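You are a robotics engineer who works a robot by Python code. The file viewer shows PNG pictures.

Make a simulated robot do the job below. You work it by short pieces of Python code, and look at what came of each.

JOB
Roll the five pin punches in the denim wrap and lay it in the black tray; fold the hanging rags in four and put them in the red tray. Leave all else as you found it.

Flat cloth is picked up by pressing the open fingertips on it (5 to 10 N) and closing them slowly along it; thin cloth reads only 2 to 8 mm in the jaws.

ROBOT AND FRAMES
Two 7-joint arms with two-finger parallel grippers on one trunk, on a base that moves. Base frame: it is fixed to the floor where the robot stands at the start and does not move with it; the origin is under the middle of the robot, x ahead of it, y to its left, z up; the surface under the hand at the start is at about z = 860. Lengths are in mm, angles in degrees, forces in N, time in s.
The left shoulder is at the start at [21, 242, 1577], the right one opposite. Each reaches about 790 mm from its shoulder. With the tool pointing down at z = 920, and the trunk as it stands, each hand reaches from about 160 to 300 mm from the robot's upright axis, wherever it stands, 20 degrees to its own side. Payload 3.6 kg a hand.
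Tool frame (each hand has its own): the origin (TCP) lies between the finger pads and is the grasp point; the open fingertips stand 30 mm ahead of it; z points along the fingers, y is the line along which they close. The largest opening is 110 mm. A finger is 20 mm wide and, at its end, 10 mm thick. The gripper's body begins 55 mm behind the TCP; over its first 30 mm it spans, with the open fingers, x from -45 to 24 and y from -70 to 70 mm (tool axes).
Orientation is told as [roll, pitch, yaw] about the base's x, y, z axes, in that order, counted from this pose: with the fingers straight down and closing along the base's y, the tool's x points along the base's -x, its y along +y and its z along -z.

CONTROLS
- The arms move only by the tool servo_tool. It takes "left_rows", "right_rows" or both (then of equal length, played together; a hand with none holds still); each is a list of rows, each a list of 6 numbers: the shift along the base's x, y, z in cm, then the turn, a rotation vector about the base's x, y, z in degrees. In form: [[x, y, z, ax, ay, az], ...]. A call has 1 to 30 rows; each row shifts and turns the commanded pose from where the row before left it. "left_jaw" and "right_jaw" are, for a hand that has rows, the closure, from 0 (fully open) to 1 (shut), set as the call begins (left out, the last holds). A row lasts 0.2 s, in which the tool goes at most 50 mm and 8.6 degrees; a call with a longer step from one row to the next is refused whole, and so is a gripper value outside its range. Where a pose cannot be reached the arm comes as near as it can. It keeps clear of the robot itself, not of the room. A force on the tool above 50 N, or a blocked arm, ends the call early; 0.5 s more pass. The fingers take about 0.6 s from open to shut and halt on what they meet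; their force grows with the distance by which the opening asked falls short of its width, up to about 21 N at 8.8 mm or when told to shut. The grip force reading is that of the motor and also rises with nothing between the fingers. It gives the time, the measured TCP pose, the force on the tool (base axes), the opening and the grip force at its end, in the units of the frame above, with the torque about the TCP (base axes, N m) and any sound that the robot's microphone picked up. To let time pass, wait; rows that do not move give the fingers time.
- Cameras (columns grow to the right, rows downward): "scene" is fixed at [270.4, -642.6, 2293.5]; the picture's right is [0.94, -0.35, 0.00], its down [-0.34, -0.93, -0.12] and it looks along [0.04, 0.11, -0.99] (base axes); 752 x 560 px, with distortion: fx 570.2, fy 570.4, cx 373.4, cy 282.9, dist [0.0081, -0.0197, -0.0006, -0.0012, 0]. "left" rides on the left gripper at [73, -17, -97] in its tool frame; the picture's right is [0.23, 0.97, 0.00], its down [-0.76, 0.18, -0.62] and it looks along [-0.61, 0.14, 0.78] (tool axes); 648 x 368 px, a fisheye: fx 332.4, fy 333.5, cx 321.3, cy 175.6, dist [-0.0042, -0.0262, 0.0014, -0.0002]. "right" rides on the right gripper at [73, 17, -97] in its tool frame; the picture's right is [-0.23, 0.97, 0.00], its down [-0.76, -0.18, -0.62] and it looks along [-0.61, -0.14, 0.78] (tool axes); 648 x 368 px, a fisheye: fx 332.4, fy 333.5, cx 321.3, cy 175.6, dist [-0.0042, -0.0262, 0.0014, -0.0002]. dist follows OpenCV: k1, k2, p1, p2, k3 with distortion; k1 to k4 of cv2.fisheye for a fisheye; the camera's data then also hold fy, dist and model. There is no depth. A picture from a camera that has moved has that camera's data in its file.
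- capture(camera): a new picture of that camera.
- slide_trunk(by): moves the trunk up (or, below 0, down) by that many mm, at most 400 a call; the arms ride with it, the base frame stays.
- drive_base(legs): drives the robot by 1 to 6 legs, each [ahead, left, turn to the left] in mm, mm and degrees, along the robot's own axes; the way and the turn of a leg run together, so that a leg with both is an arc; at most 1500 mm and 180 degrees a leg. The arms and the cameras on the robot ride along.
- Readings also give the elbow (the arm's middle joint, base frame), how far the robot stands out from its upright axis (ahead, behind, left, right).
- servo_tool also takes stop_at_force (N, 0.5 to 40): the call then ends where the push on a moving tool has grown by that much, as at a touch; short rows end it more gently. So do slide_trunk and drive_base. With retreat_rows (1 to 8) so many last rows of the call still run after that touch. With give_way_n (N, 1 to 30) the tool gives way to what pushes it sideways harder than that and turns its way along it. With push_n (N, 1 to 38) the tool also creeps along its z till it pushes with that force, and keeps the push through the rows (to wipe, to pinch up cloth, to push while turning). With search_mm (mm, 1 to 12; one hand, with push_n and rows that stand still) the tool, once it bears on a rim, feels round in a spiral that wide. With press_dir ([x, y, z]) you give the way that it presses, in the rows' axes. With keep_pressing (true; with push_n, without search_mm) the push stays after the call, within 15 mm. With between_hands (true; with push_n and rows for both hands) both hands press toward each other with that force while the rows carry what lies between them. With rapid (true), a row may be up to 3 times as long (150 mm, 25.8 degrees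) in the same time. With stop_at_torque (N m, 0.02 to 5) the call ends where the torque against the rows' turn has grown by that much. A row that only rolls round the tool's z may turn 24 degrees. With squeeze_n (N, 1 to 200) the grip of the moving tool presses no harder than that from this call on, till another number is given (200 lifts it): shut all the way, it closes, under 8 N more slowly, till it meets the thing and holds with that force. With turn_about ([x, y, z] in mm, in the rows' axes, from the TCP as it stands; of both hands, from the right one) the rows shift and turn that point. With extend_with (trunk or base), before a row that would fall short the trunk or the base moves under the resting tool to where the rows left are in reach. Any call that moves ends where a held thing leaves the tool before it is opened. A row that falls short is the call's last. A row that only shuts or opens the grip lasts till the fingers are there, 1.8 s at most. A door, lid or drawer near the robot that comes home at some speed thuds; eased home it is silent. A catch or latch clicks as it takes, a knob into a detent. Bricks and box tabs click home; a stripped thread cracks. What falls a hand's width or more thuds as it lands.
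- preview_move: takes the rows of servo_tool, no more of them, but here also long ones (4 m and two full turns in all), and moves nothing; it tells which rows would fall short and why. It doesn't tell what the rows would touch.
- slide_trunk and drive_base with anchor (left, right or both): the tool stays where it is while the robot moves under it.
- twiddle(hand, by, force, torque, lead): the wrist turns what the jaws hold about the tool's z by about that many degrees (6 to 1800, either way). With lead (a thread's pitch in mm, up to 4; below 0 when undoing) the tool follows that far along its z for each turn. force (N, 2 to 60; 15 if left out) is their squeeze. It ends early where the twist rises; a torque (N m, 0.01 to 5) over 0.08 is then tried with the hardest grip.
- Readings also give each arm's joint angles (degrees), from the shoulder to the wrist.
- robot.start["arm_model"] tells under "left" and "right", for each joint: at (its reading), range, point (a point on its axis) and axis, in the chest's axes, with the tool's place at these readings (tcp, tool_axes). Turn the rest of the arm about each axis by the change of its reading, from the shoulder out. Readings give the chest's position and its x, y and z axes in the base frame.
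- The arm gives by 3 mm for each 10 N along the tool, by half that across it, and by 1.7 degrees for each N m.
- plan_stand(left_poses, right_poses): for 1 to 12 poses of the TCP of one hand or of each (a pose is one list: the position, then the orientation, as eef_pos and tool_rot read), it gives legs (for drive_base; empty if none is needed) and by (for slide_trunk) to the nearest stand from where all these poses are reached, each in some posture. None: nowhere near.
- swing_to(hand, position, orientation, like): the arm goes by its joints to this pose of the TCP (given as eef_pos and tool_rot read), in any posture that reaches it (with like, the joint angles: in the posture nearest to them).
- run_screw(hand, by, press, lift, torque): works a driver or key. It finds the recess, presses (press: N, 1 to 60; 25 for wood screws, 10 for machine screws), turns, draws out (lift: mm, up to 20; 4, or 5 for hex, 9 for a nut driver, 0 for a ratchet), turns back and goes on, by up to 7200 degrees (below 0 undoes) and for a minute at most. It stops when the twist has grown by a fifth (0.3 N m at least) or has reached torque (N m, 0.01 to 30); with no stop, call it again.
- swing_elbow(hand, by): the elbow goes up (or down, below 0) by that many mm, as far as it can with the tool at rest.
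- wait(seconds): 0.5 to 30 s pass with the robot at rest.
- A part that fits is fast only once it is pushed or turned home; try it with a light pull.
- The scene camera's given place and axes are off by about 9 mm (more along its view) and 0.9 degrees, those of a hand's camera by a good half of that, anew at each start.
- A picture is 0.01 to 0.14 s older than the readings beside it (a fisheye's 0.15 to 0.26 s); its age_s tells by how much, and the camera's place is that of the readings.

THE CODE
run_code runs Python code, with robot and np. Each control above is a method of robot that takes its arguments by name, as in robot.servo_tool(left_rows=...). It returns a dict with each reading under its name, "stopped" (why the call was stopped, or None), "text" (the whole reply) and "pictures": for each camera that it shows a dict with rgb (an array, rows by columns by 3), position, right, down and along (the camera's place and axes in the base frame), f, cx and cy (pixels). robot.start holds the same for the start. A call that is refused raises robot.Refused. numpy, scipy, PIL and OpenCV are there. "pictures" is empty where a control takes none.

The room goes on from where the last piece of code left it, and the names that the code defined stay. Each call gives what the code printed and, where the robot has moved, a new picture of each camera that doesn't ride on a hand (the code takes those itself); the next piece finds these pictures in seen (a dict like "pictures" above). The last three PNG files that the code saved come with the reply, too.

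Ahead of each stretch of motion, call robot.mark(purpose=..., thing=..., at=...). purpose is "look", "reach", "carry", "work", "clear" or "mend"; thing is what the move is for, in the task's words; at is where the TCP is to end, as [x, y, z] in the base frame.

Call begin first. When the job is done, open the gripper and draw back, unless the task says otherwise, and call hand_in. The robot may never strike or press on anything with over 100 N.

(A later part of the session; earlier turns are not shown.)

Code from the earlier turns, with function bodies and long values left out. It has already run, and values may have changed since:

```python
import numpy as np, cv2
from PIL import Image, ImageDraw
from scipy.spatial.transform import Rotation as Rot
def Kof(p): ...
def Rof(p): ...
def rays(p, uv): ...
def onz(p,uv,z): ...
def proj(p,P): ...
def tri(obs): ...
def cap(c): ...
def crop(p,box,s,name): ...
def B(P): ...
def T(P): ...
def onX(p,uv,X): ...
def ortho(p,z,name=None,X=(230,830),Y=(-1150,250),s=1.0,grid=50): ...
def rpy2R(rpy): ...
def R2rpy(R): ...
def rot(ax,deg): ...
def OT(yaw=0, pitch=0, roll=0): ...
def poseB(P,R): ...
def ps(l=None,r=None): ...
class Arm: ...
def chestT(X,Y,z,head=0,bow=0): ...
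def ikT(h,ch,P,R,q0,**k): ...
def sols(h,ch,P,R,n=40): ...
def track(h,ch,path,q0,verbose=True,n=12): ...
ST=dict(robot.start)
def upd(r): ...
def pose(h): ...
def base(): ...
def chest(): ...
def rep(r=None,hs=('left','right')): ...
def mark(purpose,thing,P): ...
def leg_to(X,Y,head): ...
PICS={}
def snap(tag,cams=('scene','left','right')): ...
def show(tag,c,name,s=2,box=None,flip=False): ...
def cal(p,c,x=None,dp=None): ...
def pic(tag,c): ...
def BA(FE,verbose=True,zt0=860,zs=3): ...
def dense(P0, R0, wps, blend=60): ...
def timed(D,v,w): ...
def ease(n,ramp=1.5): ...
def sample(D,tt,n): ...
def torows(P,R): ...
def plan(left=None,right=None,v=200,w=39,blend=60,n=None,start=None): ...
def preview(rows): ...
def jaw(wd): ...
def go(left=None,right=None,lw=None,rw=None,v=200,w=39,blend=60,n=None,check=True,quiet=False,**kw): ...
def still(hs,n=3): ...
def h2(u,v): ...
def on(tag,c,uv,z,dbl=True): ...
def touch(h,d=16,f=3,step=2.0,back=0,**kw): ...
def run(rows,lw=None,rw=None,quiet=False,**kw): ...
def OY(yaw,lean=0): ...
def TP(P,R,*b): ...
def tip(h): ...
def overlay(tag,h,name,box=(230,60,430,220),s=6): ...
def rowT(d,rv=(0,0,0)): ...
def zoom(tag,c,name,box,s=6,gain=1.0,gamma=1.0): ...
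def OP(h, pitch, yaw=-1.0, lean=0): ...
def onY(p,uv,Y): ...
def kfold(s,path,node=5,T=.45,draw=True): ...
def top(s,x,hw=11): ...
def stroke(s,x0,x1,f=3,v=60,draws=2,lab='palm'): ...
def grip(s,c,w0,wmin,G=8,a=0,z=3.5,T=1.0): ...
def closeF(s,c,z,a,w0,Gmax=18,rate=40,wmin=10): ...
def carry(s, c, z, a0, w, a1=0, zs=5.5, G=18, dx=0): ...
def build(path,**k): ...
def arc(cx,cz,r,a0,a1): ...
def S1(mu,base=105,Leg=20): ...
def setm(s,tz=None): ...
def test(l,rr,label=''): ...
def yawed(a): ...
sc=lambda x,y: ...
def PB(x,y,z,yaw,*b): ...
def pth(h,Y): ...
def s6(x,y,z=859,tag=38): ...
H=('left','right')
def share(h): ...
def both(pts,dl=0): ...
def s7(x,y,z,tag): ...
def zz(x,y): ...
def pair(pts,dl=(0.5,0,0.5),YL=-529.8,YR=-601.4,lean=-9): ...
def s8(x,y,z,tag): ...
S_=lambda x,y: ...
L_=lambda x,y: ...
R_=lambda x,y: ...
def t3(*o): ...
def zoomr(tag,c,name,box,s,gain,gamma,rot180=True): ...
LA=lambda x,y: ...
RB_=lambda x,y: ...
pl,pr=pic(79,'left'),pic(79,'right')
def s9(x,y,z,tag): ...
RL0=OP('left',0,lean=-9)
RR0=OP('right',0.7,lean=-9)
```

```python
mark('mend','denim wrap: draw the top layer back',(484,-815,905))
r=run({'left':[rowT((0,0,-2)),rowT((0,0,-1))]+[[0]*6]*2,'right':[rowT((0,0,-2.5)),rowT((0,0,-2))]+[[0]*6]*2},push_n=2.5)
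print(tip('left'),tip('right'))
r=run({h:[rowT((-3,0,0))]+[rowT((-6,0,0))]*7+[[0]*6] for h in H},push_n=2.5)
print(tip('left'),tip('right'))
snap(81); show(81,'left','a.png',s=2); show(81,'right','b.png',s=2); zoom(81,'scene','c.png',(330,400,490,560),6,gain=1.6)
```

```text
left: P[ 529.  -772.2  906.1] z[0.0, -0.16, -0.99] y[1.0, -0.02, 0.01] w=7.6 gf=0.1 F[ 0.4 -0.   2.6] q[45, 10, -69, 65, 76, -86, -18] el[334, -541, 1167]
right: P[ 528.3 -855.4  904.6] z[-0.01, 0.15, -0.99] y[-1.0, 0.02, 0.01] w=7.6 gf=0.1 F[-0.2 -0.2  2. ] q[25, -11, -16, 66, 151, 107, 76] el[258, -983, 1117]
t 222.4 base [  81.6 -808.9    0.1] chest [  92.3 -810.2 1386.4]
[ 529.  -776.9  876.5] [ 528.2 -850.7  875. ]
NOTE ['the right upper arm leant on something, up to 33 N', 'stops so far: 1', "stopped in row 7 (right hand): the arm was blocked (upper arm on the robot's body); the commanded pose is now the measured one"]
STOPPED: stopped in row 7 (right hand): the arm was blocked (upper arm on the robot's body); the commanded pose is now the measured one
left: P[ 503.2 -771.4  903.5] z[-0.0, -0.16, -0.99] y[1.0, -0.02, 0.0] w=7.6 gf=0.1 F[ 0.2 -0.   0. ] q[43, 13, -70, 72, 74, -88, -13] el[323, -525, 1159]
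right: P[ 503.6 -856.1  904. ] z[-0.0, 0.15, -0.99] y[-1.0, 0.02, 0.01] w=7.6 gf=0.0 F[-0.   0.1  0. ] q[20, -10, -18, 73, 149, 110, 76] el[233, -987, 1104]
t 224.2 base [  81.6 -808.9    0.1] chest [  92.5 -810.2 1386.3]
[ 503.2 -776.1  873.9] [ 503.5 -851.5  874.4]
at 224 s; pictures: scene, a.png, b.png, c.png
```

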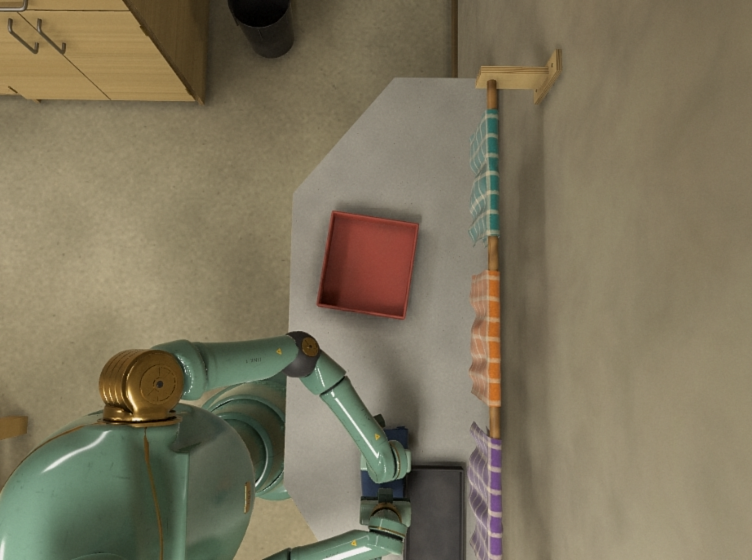

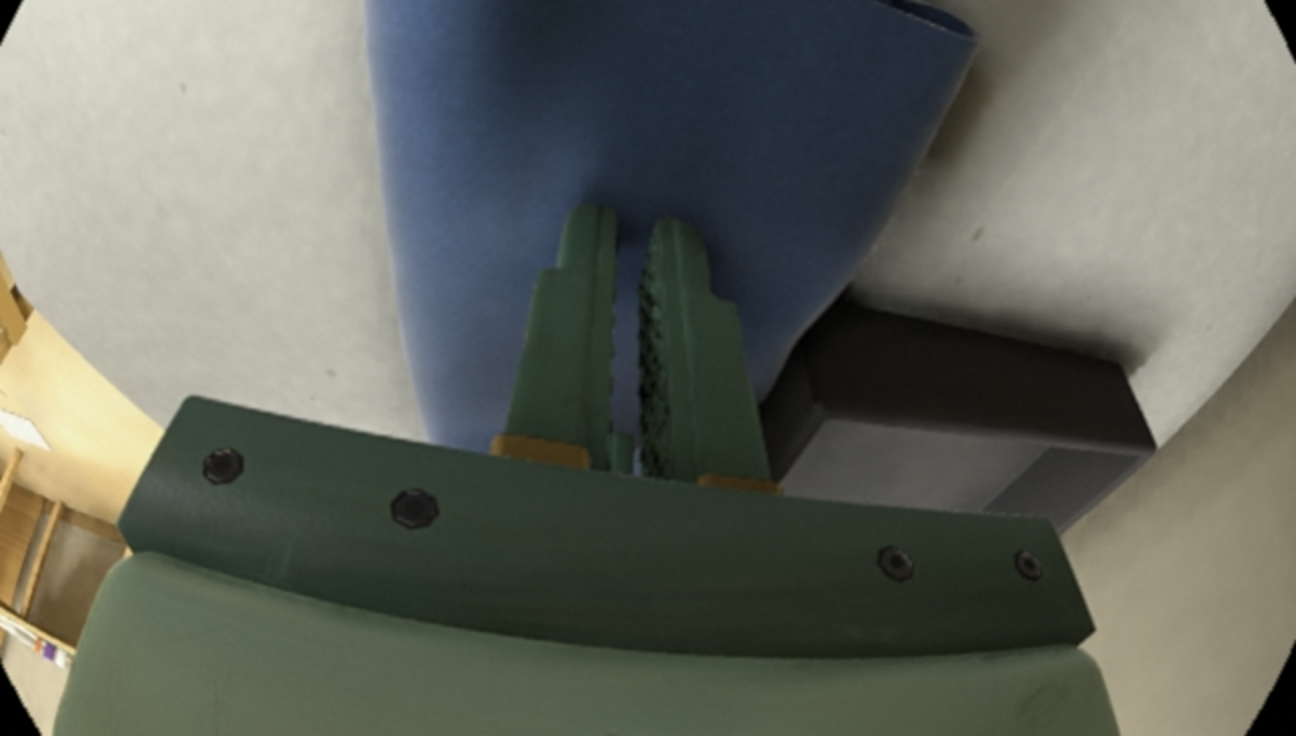

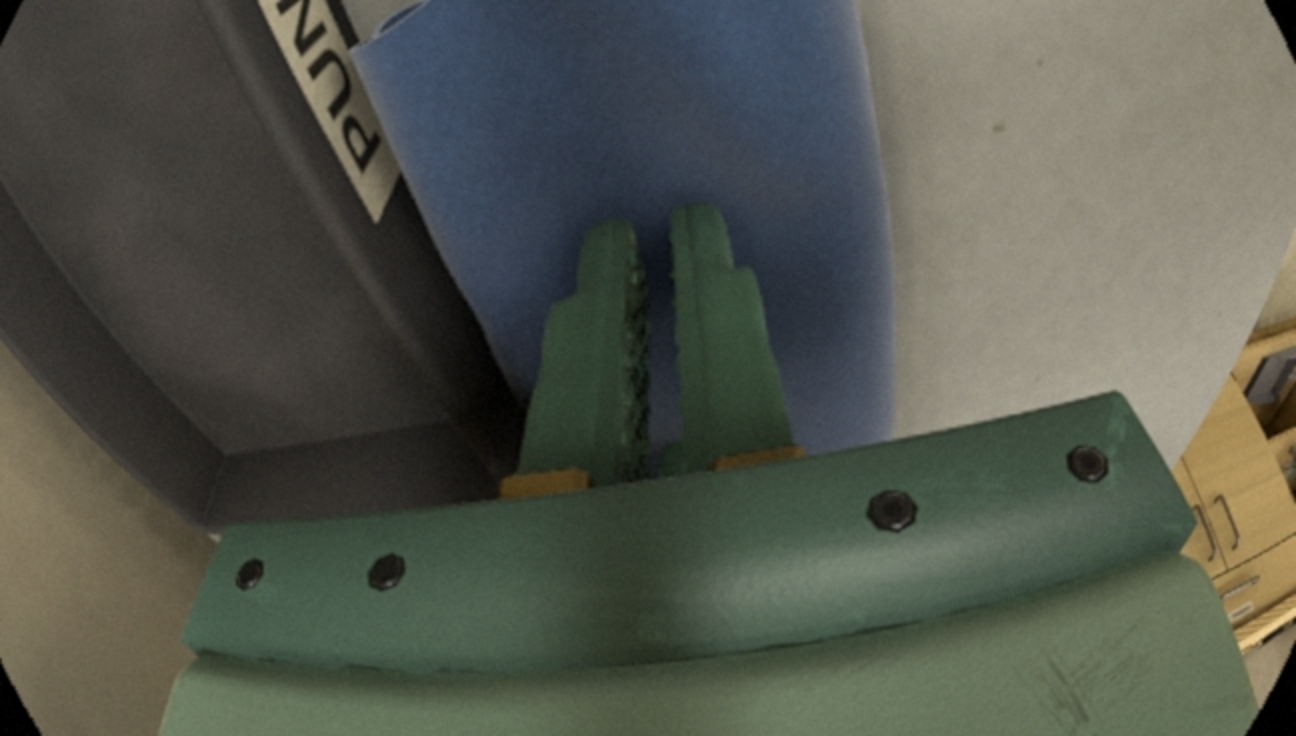

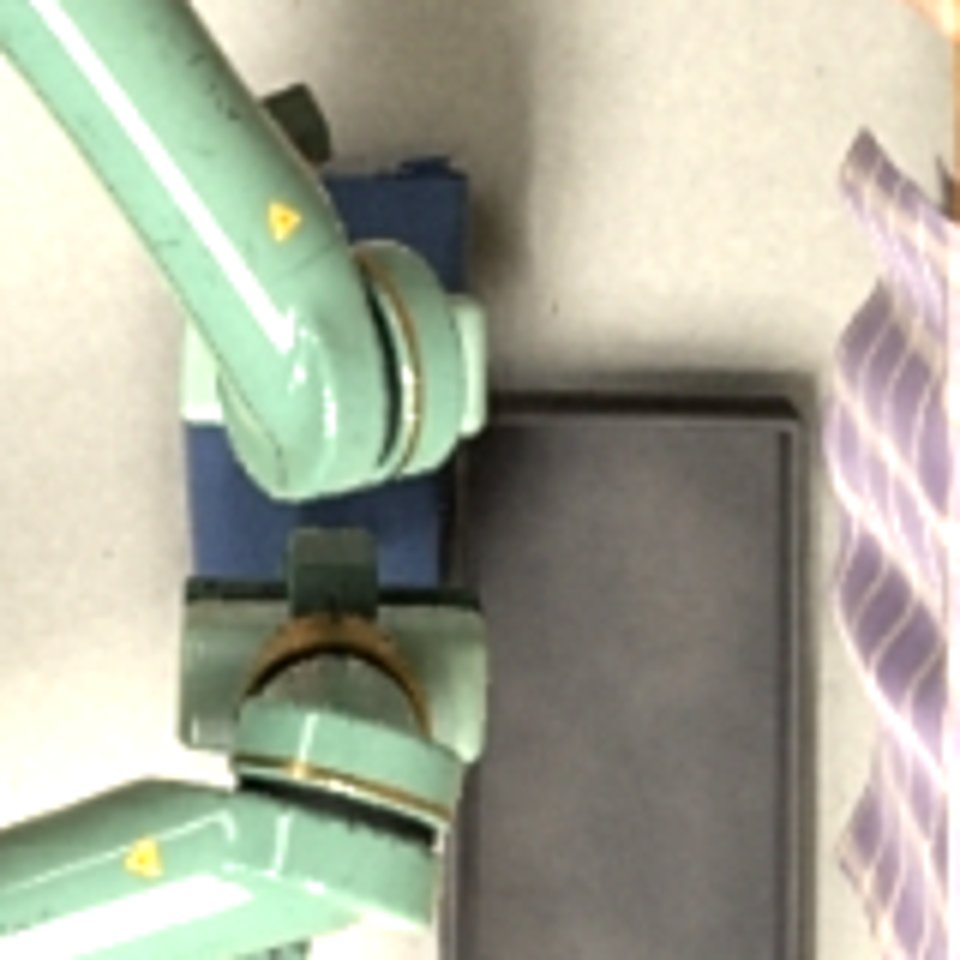

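```python
import inspect
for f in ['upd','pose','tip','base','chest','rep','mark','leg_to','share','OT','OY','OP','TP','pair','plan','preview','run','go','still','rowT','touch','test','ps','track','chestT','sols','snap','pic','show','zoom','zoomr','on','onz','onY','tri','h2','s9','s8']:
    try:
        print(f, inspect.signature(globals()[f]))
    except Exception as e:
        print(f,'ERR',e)
print(ST.keys())
for k,v in ST.items():
    if k not in ('pictures','text'): print(k,v)
snap(82,('scene','left','right'))
show(82,'scene','a.png',2); show(82,'left','b.png',2); show(82,'right','c.png',2)
```

```text
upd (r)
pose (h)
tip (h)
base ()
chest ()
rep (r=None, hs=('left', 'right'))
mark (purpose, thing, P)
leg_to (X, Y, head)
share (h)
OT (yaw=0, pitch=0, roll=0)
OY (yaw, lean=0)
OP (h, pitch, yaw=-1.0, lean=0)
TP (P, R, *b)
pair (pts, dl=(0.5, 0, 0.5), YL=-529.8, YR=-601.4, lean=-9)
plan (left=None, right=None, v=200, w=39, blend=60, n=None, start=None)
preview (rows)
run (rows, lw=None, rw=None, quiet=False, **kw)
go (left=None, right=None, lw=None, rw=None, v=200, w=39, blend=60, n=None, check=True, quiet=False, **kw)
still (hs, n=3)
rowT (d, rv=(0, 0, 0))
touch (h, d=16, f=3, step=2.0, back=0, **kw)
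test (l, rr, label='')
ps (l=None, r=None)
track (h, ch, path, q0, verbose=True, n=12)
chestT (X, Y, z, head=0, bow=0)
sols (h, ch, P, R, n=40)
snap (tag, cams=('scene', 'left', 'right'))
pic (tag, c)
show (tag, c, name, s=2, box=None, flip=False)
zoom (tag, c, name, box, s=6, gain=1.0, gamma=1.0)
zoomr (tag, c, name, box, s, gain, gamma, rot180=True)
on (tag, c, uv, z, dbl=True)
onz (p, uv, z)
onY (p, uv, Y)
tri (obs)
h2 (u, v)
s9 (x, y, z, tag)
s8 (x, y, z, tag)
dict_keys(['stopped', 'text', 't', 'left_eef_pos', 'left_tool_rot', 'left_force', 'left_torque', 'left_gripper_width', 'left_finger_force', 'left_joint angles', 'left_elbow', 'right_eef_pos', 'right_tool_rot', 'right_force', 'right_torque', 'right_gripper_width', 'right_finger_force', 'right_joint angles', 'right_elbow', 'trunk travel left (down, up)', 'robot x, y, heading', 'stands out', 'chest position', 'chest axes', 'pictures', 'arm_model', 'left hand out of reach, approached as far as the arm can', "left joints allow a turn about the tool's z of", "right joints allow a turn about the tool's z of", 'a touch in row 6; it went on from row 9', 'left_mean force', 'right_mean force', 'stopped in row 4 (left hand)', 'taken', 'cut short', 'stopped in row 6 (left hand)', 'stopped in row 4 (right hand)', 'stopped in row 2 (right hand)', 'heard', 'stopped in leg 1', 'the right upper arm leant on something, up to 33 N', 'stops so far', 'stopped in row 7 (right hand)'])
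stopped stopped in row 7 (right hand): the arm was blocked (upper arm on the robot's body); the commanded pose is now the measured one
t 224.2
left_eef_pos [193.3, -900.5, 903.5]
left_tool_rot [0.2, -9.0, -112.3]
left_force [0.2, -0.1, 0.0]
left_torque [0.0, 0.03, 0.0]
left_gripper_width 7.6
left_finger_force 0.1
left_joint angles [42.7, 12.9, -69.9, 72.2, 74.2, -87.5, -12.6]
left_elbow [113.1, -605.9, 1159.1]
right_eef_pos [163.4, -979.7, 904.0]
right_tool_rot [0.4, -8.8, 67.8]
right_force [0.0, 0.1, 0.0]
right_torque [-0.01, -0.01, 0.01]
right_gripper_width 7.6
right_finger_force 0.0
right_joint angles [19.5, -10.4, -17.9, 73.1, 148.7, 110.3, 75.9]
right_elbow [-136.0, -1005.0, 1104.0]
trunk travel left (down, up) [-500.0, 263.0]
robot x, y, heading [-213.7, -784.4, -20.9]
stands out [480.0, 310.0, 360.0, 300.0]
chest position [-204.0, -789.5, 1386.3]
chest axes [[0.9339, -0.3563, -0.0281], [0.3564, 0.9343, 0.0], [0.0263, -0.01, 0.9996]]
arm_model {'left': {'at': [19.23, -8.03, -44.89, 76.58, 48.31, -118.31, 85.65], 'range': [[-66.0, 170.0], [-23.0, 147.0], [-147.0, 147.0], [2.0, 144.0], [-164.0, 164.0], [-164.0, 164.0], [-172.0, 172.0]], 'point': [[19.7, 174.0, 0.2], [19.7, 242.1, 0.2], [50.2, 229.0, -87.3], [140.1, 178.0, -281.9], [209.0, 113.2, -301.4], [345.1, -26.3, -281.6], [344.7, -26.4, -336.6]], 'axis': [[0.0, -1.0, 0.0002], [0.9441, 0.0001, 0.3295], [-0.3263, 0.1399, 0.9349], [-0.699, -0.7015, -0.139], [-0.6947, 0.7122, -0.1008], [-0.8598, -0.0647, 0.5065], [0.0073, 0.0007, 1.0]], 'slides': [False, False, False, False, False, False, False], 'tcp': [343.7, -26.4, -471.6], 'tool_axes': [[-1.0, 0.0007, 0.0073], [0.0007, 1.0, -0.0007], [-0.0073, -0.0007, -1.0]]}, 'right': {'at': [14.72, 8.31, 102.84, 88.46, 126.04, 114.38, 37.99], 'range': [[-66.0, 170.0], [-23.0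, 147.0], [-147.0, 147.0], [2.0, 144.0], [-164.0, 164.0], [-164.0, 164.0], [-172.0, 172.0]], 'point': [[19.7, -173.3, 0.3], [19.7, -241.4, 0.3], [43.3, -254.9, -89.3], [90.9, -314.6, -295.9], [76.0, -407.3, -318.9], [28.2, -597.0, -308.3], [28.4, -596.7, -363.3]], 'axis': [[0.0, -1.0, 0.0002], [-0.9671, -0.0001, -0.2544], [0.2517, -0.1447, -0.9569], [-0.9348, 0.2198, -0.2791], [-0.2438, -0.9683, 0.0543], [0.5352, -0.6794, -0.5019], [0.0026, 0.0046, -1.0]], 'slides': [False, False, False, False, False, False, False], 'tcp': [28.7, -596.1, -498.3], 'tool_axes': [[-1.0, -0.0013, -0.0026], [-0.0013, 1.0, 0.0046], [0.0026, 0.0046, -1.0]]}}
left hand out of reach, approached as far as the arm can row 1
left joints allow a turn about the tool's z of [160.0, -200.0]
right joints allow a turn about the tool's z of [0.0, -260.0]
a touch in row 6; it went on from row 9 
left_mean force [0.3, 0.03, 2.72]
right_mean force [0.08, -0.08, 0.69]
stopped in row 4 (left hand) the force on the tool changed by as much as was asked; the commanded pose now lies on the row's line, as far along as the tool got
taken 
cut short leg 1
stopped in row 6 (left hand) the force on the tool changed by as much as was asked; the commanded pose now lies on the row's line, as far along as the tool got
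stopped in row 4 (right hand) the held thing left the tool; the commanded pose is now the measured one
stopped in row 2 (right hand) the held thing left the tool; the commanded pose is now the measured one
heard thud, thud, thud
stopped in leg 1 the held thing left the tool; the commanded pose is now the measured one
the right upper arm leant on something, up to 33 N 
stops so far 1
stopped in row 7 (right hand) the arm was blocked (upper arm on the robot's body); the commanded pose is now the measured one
at 224 s; pictures: a.png, b.png, c.png
```

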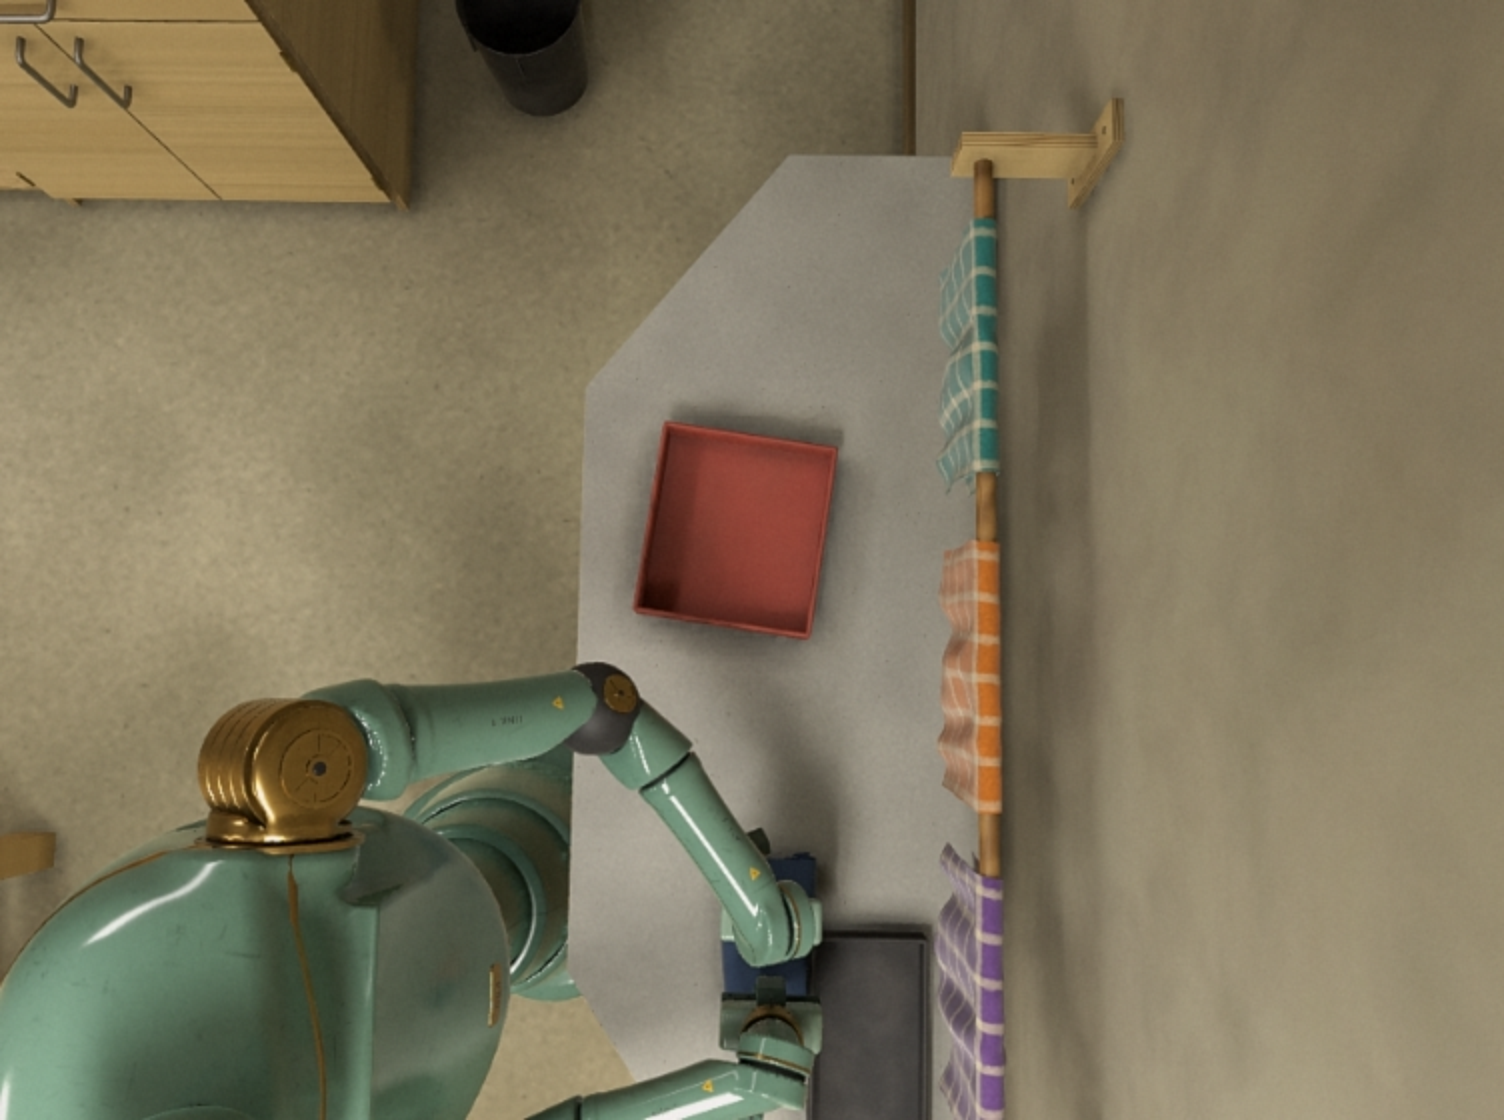

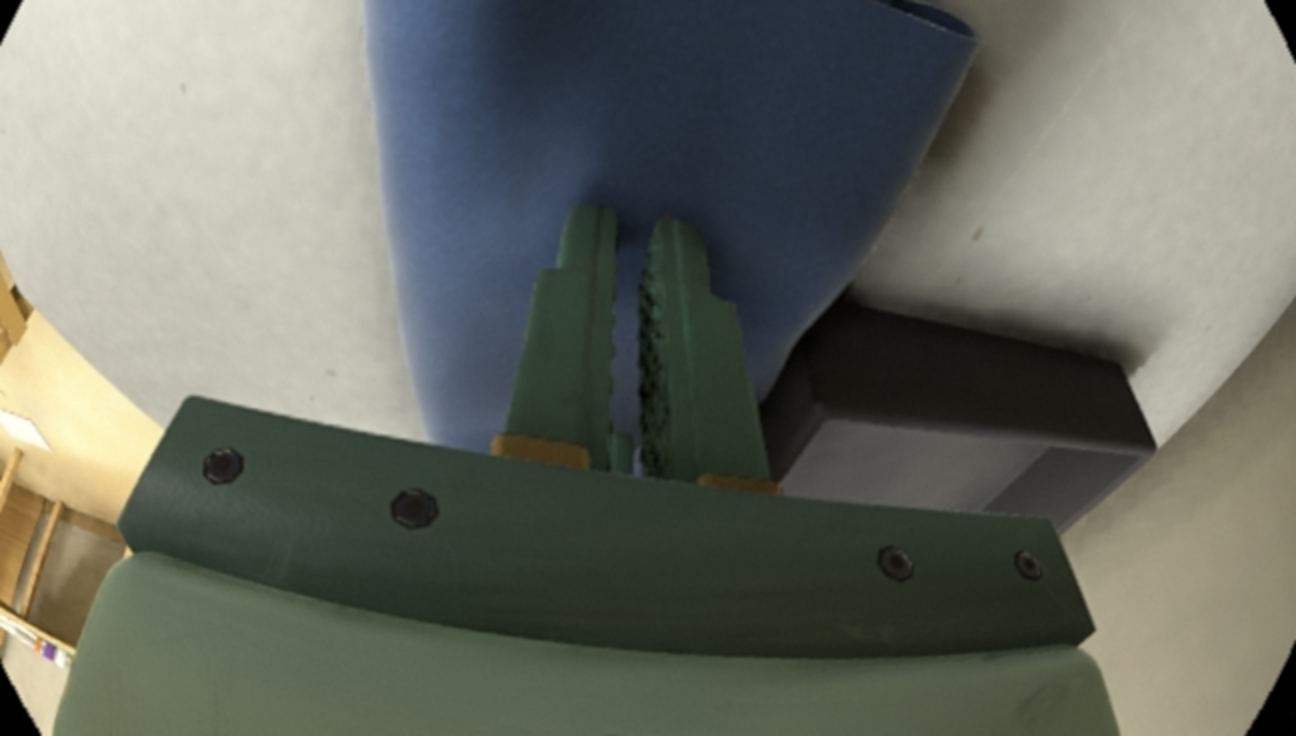

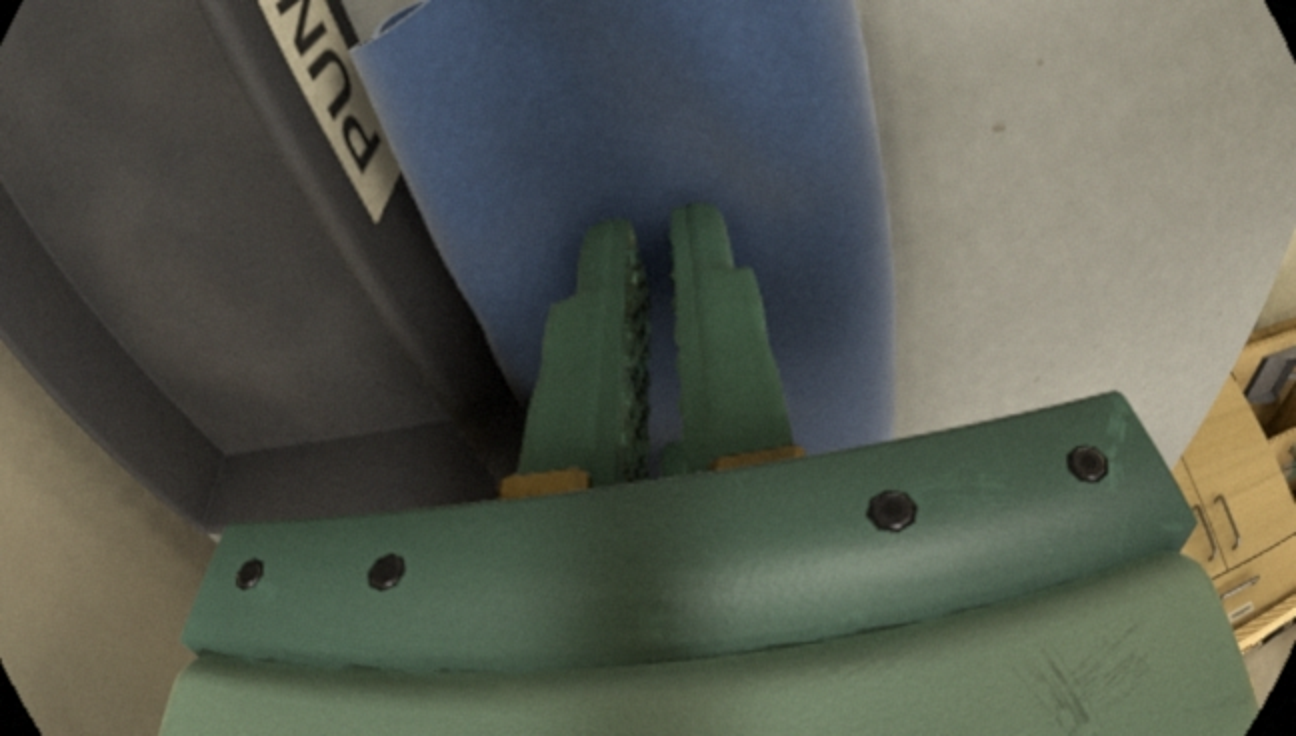

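```python
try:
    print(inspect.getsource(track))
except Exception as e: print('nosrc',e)
print(chest(), base(), tip('left'), tip('right'))
ch=chestT(base()[0],base()[1],1386.3)
print(ch)
for X in (503,450,400):
    p=TP([X,-851.5,874],RR0)
    s=sols('right',ch,p[0],p[1],n=60)
    print(X)
    print(s)
```

```text
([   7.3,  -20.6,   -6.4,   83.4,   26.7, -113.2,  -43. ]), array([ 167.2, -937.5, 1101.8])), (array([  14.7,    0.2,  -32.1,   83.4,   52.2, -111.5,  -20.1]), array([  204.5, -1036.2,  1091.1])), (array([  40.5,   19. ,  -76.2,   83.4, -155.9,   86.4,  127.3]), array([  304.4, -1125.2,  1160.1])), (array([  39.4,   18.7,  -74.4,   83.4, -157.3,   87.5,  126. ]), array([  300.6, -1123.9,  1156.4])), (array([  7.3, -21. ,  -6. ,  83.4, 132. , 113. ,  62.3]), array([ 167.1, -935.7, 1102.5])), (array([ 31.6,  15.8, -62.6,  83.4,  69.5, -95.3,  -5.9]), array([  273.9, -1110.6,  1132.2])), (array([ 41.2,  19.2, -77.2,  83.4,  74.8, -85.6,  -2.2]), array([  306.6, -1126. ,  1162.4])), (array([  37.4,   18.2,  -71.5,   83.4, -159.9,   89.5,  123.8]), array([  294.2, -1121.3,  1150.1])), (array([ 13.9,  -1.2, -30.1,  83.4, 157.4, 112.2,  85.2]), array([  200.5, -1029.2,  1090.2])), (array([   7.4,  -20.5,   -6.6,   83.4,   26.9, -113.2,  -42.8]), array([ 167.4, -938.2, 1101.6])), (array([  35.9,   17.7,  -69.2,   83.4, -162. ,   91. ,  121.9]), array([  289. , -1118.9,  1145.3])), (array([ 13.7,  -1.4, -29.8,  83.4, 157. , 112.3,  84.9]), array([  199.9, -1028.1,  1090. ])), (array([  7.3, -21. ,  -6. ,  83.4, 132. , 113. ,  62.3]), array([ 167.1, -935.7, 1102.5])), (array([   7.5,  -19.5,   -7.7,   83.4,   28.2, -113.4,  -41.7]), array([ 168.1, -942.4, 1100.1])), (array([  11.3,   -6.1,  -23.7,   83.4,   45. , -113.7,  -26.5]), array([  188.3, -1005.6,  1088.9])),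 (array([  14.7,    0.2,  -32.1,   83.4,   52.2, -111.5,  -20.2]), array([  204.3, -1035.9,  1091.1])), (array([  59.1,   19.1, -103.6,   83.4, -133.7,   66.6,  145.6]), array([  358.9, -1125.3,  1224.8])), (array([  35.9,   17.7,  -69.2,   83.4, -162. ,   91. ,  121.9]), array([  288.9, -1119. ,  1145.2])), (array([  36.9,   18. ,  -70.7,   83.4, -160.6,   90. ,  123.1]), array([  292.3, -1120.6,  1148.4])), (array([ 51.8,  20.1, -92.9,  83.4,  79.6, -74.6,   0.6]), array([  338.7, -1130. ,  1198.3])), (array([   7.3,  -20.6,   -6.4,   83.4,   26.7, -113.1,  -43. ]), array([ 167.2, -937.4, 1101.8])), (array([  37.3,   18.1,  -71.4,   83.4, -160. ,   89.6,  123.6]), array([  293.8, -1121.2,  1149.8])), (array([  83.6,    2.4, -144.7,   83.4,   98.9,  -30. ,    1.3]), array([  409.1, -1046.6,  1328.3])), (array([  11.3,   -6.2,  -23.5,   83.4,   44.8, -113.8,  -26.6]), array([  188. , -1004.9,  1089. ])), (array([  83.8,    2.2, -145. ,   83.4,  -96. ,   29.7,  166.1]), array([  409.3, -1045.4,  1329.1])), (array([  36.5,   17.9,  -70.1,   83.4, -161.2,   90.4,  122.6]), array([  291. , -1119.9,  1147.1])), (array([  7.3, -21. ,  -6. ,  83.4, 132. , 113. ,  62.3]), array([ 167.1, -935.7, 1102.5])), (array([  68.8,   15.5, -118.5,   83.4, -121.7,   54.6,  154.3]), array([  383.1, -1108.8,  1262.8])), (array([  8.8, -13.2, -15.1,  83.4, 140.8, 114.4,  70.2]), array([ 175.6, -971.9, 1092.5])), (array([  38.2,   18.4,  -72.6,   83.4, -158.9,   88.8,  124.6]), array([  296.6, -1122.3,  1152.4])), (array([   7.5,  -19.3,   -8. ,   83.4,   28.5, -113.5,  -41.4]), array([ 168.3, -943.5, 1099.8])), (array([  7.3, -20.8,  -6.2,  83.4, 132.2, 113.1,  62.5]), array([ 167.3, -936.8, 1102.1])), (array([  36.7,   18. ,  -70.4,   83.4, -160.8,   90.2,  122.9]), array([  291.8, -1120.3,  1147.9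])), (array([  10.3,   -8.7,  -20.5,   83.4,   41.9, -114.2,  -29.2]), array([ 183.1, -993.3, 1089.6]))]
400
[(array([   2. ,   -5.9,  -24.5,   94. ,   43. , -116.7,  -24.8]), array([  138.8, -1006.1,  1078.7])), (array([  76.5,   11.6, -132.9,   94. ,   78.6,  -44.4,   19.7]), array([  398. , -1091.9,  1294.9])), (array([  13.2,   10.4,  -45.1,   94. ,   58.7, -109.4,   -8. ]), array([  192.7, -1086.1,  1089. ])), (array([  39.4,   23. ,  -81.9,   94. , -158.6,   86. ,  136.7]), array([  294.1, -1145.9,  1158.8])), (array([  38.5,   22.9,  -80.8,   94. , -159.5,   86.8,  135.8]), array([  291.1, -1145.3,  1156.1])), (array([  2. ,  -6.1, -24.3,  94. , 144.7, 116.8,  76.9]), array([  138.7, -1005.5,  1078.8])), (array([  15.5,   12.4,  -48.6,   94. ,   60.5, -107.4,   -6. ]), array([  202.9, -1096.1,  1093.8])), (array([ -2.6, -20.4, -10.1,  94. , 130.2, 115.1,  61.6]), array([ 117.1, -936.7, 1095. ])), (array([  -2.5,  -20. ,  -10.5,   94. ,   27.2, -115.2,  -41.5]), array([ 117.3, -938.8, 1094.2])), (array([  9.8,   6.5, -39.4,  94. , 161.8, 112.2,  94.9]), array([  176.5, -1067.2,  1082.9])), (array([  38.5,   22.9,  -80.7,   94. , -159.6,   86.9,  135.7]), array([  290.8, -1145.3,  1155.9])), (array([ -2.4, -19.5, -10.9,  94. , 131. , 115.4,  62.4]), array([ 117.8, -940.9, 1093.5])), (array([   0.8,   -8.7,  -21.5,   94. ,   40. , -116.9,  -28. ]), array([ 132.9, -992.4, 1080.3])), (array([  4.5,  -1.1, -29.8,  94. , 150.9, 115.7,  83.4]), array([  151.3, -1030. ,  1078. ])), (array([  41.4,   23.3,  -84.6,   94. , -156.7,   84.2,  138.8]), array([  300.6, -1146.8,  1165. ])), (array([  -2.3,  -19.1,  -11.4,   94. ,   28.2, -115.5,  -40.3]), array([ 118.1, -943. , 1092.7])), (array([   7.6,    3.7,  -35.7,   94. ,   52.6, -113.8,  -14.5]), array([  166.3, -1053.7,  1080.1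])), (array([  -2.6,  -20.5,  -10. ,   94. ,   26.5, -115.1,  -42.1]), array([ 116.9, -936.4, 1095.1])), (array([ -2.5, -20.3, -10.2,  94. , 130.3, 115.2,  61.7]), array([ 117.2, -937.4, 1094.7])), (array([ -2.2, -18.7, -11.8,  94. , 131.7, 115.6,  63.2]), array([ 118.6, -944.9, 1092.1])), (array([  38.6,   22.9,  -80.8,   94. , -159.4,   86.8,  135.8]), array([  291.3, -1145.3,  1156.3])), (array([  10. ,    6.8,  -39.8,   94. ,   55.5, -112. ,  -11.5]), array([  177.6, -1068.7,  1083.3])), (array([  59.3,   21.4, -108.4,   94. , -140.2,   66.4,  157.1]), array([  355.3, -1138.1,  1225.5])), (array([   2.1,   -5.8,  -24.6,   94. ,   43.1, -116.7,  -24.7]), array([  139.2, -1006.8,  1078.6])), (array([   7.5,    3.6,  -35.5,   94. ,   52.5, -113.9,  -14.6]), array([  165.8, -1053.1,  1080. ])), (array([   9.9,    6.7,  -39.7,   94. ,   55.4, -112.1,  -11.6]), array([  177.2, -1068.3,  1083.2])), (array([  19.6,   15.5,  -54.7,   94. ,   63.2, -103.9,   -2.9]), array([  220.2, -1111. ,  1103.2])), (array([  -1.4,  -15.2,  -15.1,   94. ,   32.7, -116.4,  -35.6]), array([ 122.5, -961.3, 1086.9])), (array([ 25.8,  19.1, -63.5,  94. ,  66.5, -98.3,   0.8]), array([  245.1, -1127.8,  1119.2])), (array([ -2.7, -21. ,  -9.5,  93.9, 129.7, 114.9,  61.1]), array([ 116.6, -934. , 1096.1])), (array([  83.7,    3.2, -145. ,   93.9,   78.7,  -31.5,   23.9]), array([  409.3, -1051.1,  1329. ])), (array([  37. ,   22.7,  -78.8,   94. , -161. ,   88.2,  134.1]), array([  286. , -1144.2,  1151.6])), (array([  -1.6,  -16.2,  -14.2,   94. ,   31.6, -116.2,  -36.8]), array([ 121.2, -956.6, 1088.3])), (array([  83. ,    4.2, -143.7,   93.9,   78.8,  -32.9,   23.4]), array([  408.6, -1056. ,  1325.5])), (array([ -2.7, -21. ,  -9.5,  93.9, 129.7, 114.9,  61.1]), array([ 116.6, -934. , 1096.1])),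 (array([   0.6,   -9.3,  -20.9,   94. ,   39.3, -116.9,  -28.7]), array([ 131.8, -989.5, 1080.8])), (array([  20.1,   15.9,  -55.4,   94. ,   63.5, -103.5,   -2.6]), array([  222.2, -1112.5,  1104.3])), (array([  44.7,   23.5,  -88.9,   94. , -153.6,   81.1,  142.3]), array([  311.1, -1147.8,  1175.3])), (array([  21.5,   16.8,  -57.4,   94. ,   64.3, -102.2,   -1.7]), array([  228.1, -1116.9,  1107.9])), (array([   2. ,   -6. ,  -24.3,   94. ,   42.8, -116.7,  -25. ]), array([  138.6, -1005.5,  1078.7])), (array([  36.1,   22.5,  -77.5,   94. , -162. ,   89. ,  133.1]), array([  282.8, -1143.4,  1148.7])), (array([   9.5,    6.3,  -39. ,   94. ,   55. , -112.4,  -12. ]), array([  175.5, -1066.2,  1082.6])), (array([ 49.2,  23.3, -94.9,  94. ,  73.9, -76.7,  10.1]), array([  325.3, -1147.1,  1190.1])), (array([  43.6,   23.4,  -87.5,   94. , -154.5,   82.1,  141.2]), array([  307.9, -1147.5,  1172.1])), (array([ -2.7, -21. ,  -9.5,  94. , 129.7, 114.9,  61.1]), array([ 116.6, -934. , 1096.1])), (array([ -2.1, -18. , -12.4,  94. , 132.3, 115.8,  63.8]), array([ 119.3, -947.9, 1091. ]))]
at 224 s; pictures: none, as the robot has not moved
```

```python
import types
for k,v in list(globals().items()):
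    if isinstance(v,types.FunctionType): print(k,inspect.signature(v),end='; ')
print()
print(chest(), base(), tip('left'), tip('right'))
print(ch)
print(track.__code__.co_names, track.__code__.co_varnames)
```

```text
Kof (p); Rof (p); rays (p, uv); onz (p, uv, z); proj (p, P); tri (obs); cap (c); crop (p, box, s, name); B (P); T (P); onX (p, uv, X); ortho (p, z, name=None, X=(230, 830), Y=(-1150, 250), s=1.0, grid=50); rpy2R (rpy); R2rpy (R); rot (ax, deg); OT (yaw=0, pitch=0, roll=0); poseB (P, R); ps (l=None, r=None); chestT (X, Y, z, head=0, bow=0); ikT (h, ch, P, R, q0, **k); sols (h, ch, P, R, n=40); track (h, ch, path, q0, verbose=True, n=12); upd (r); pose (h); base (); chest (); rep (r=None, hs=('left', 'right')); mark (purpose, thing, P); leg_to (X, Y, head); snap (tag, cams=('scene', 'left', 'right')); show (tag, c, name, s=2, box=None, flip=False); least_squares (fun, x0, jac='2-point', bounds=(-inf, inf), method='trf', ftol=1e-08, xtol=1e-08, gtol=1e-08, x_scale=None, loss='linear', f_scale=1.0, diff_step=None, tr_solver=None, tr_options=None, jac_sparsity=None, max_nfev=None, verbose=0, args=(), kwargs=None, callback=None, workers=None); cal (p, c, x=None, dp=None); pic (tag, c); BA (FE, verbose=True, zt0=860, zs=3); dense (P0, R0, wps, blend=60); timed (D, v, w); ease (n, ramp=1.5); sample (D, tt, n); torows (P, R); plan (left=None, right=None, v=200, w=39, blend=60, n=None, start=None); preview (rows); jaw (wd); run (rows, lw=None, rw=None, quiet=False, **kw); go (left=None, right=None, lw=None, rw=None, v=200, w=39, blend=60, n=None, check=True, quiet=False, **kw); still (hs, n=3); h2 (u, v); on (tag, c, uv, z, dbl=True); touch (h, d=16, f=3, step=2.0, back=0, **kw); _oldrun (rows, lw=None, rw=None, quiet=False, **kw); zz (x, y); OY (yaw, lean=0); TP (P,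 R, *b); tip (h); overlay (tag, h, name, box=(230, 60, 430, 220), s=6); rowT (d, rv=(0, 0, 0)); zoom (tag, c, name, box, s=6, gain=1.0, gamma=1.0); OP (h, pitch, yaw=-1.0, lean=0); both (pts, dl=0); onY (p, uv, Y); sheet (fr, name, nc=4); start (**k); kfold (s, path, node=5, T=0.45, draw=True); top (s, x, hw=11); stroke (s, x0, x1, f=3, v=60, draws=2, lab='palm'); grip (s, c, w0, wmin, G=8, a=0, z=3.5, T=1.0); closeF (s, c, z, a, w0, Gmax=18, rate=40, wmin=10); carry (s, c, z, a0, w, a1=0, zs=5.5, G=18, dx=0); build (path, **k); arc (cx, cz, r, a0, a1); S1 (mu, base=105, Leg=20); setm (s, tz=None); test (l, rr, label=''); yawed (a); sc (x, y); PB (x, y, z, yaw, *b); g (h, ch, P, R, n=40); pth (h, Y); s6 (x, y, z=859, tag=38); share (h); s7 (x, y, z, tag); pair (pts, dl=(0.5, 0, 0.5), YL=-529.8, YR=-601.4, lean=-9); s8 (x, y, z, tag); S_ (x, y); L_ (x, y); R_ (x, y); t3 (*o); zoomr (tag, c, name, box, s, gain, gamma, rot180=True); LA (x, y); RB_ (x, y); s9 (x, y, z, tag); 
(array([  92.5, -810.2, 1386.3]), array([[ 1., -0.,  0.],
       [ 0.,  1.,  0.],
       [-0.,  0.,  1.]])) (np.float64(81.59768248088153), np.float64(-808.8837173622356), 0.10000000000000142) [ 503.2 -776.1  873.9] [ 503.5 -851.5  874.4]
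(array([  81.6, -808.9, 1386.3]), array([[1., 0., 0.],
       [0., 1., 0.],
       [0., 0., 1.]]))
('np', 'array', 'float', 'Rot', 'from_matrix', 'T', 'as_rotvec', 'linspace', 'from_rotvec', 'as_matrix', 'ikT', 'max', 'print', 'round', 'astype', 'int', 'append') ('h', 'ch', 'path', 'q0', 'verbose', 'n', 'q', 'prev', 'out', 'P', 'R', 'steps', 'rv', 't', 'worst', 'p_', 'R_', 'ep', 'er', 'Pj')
at 224 s; pictures: none, as the robot has not moved
```

```python
AM=robot.start['arm_model']
def fkT(h,q,ch=None):
    if ch is None: ch=chest()
    m=AM[h]; Rm=np.eye(3); t=np.zeros(3); pts=[]
    for i in range(7):
        p=np.array(m['point'][i]); a=np.array(m['axis'][i]); a=a/np.linalg.norm(a)
        pts.append(Rm@p+t)
        Ri=Rot.from_rotvec(a*np.radians(q[i]-m['at'][i])).as_matrix()
        t=t+Rm@(p-Ri@p); Rm=Rm@Ri
    P=Rm@np.array(m['tcp'])+t; R=Rm@np.array(m['tool_axes']).T
    return ch[0]+ch[1]@P, ch[1]@R, np.array([ch[0]+ch[1]@x for x in pts])
np.set_printoptions(precision=1,suppress=True,linewidth=160)
qr=np.array(ST['right_joint angles'])
P,R,pts=fkT('right',qr); print(P,pose('right')); print(R); print(pts)
ch=chest()
def best(h,Pt,R,like,n=40):
    s=sols(h,ch,TP(Pt,R)[0],R,n=n)
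    s.sort(key=lambda x:np.abs(x[0]-like).sum())
    return s[0]
for A,Bp in [((470,-930,950),(470,-900,950)),((400,-1000,1000),(430,-950,980))]:
    qa=best('right',A,RR0,np.array([14,5,-35,90,160,110,90]))[0]
    qb=best('right',Bp,RR0,np.array([40,20,-75,85,70,-88,0]))[0]
    print(qa,qb)
    for t in np.linspace(0,1,9):
        P,R,pts=fkT('right',qa+(qb-qa)*t); print(round(t,2),P+30*R[:,2],R[:,2].round(2),pts[5])
```

```text
[ 502.6 -855.7  904.1] (array([ 503.6, -856.1,  904. ]), array([[-0. , -1. , -0. ],
       [-1. ,  0. ,  0.2],
       [-0.2,  0. , -1. ]]))
[[-0.  -1.  -0. ]
 [-1.   0.   0.2]
 [-0.2  0.  -1. ]]
[[  112.5  -983.4  1386. ]
 [  112.7 -1051.5  1386. ]
 [  141.  -1034.5  1298.4]
 [  232.8  -986.2  1104.1]
 [  320.1  -952.   1080.4]
 [  503.7  -884.7  1091.8]
 [  503.3  -876.3  1037.5]]
[ 18.7  12.3 -28.5 100.3 159.7 132.   76.9] [ 48.   29.9 -73.7  98.4  85.9 -95.9   3.4]
0.0 [ 470. -930.  950.] [-0.   0.2 -1. ] [ 472.1 -964.4 1167.3]
0.12 [ 587.2 -965.7  986.7] [ 0.5 -0.1 -0.8] [ 474.  -950.9 1174.7]
0.25 [ 670.4 -953.4 1080.3] [ 0.9 -0.1 -0.5] [ 474.6 -939.8 1179.6]
0.38 [ 690.1 -888.4 1179.2] [ 1.   0.2 -0. ] [ 474.3 -931.3 1182.1]
0.5 [ 645.7 -797.2 1229.8] [0.8 0.6 0.2] [ 473.6 -925.7 1182.3]
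0.62 [ 565.2 -725.  1204.4] [0.4 0.9 0.1] [ 472.7 -923.1 1180.6]
0.75 [ 490.1 -713.1 1116.3] [ 0.1  1.  -0.3] [ 472.1 -923.7 1177.2]
0.88 [ 454.6 -777.7 1012.5] [-0.1  0.7 -0.7] [ 471.8 -927.5 1172.7]
1.0 [ 469.9 -900.1  950. ] [-0.   0.2 -1. ] [ 471.9 -934.5 1167.3]
[  9.5  27.2 -22.5 123.7 161.8 145.3  73.4] [  40.    40.1  -64.1  113.8   88.8 -104.6    7.3]
0.0 [  400. -1000.  1000.] [-0.   0.2 -1. ] [  402.1 -1034.4  1217.3]
0.12 [  523.1 -1038.4  1031.8] [ 0.5 -0.1 -0.8] [  407.8 -1021.2  1218.4]
0.25 [  611.  -1030.1  1125.9] [ 0.9 -0.1 -0.4] [  412.5 -1009.7  1218.4]
0.38 [ 633.6 -966.4 1228.8] [1.  0.1 0.1] [ 416.5 -999.9 1217.3]
0.5 [ 590.4 -870.8 1282.8] [0.8 0.6 0.3] [ 419.9 -992.2 1215.1]
0.62 [ 510.5 -789.7 1255.8] [0.4 0.9 0.2] [ 422.9 -986.7 1211.8]
0.75 [ 437.6 -769.  1160.2] [ 0.1  1.  -0.2] [ 425.9 -983.5 1207.6]
0.88 [ 407.2 -828.6 1047.2] [-0.1  0.7 -0.7] [ 428.9 -982.8 1202.7]
1.0 [ 430. -950.  980.] [-0.   0.2 -1. ] [ 432.  -984.5 1197.3]
at 224 s; pictures: none, as the robot has not moved
```

```python
from PIL import Image
for t in range(76,83):
    for c in ('scene','left','right'):
        try:
            p=pic(t,c); print(t,c,T(p['position']).round(0))
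        except Exception as e: pass
def side(items,name,s=1):
    ims=[Image.fromarray(x) if isinstance(x,np.ndarray) else x for x in items]
    ims=[i.resize((int(i.width*s),int(i.height*s)),Image.LANCZOS) for i in ims]
    W=sum(i.width for i in ims); Hh=max(i.height for i in ims)
    o=Image.new('RGB',(W,Hh)); x=0
    for i in ims: o.paste(i,(x,0)); x+=i.width
    o.save(name)
def stack(items,name,s=1):
    ims=[Image.fromarray(x) if isinstance(x,np.ndarray) else x for x in items]
    ims=[i.resize((int(i.width*s),int(i.height*s)),Image.LANCZOS) for i in ims]
    W=max(i.width for i in ims); Hh=sum(i.height for i in ims)
    o=Image.new('RGB',(W,Hh)); y=0
    for i in ims: o.paste(i,(0,y)); y+=i.height
    o.save(name)
stack([pic(80,'left')['rgb'],pic(82,'left')['rgb']],'a.png',2)
stack([pic(80,'right')['rgb'],pic(82,'right')['rgb']],'b.png',2)
side([pic(t,'scene')['rgb'][400:560,330:490] for t in (79,80,82)],'c.png',4)
```

```text
76 scene [ 482. -505. 2292.]
76 left [ 477. -441.  988.]
76 right [ 473. -695.  983.]
77 scene [ 482. -505. 2292.]
77 left [ 448. -440. 1119.]
77 right [ 443. -694. 1115.]
78 scene [ 482. -505. 2292.]
78 left [ 478. -667. 1119.]
78 right [ 475. -921. 1116.]
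79 scene [ 482. -505. 2292.]
79 left [ 490. -515.  927.]
79 right [  474. -1109.   945.]
80 scene [ 482. -505. 2292.]
80 left [ 519. -686.  998.]
80 right [ 514. -943.  997.]
81 scene [ 482. -505. 2292.]
81 left [ 492. -686.  992.]
81 right [ 489. -943.  989.]
82 scene [ 482. -505. 2292.]
82 left [ 492. -686.  992.]
82 right [ 489. -943.  989.]
at 224 s; pictures: a.png, b.png, c.png
```

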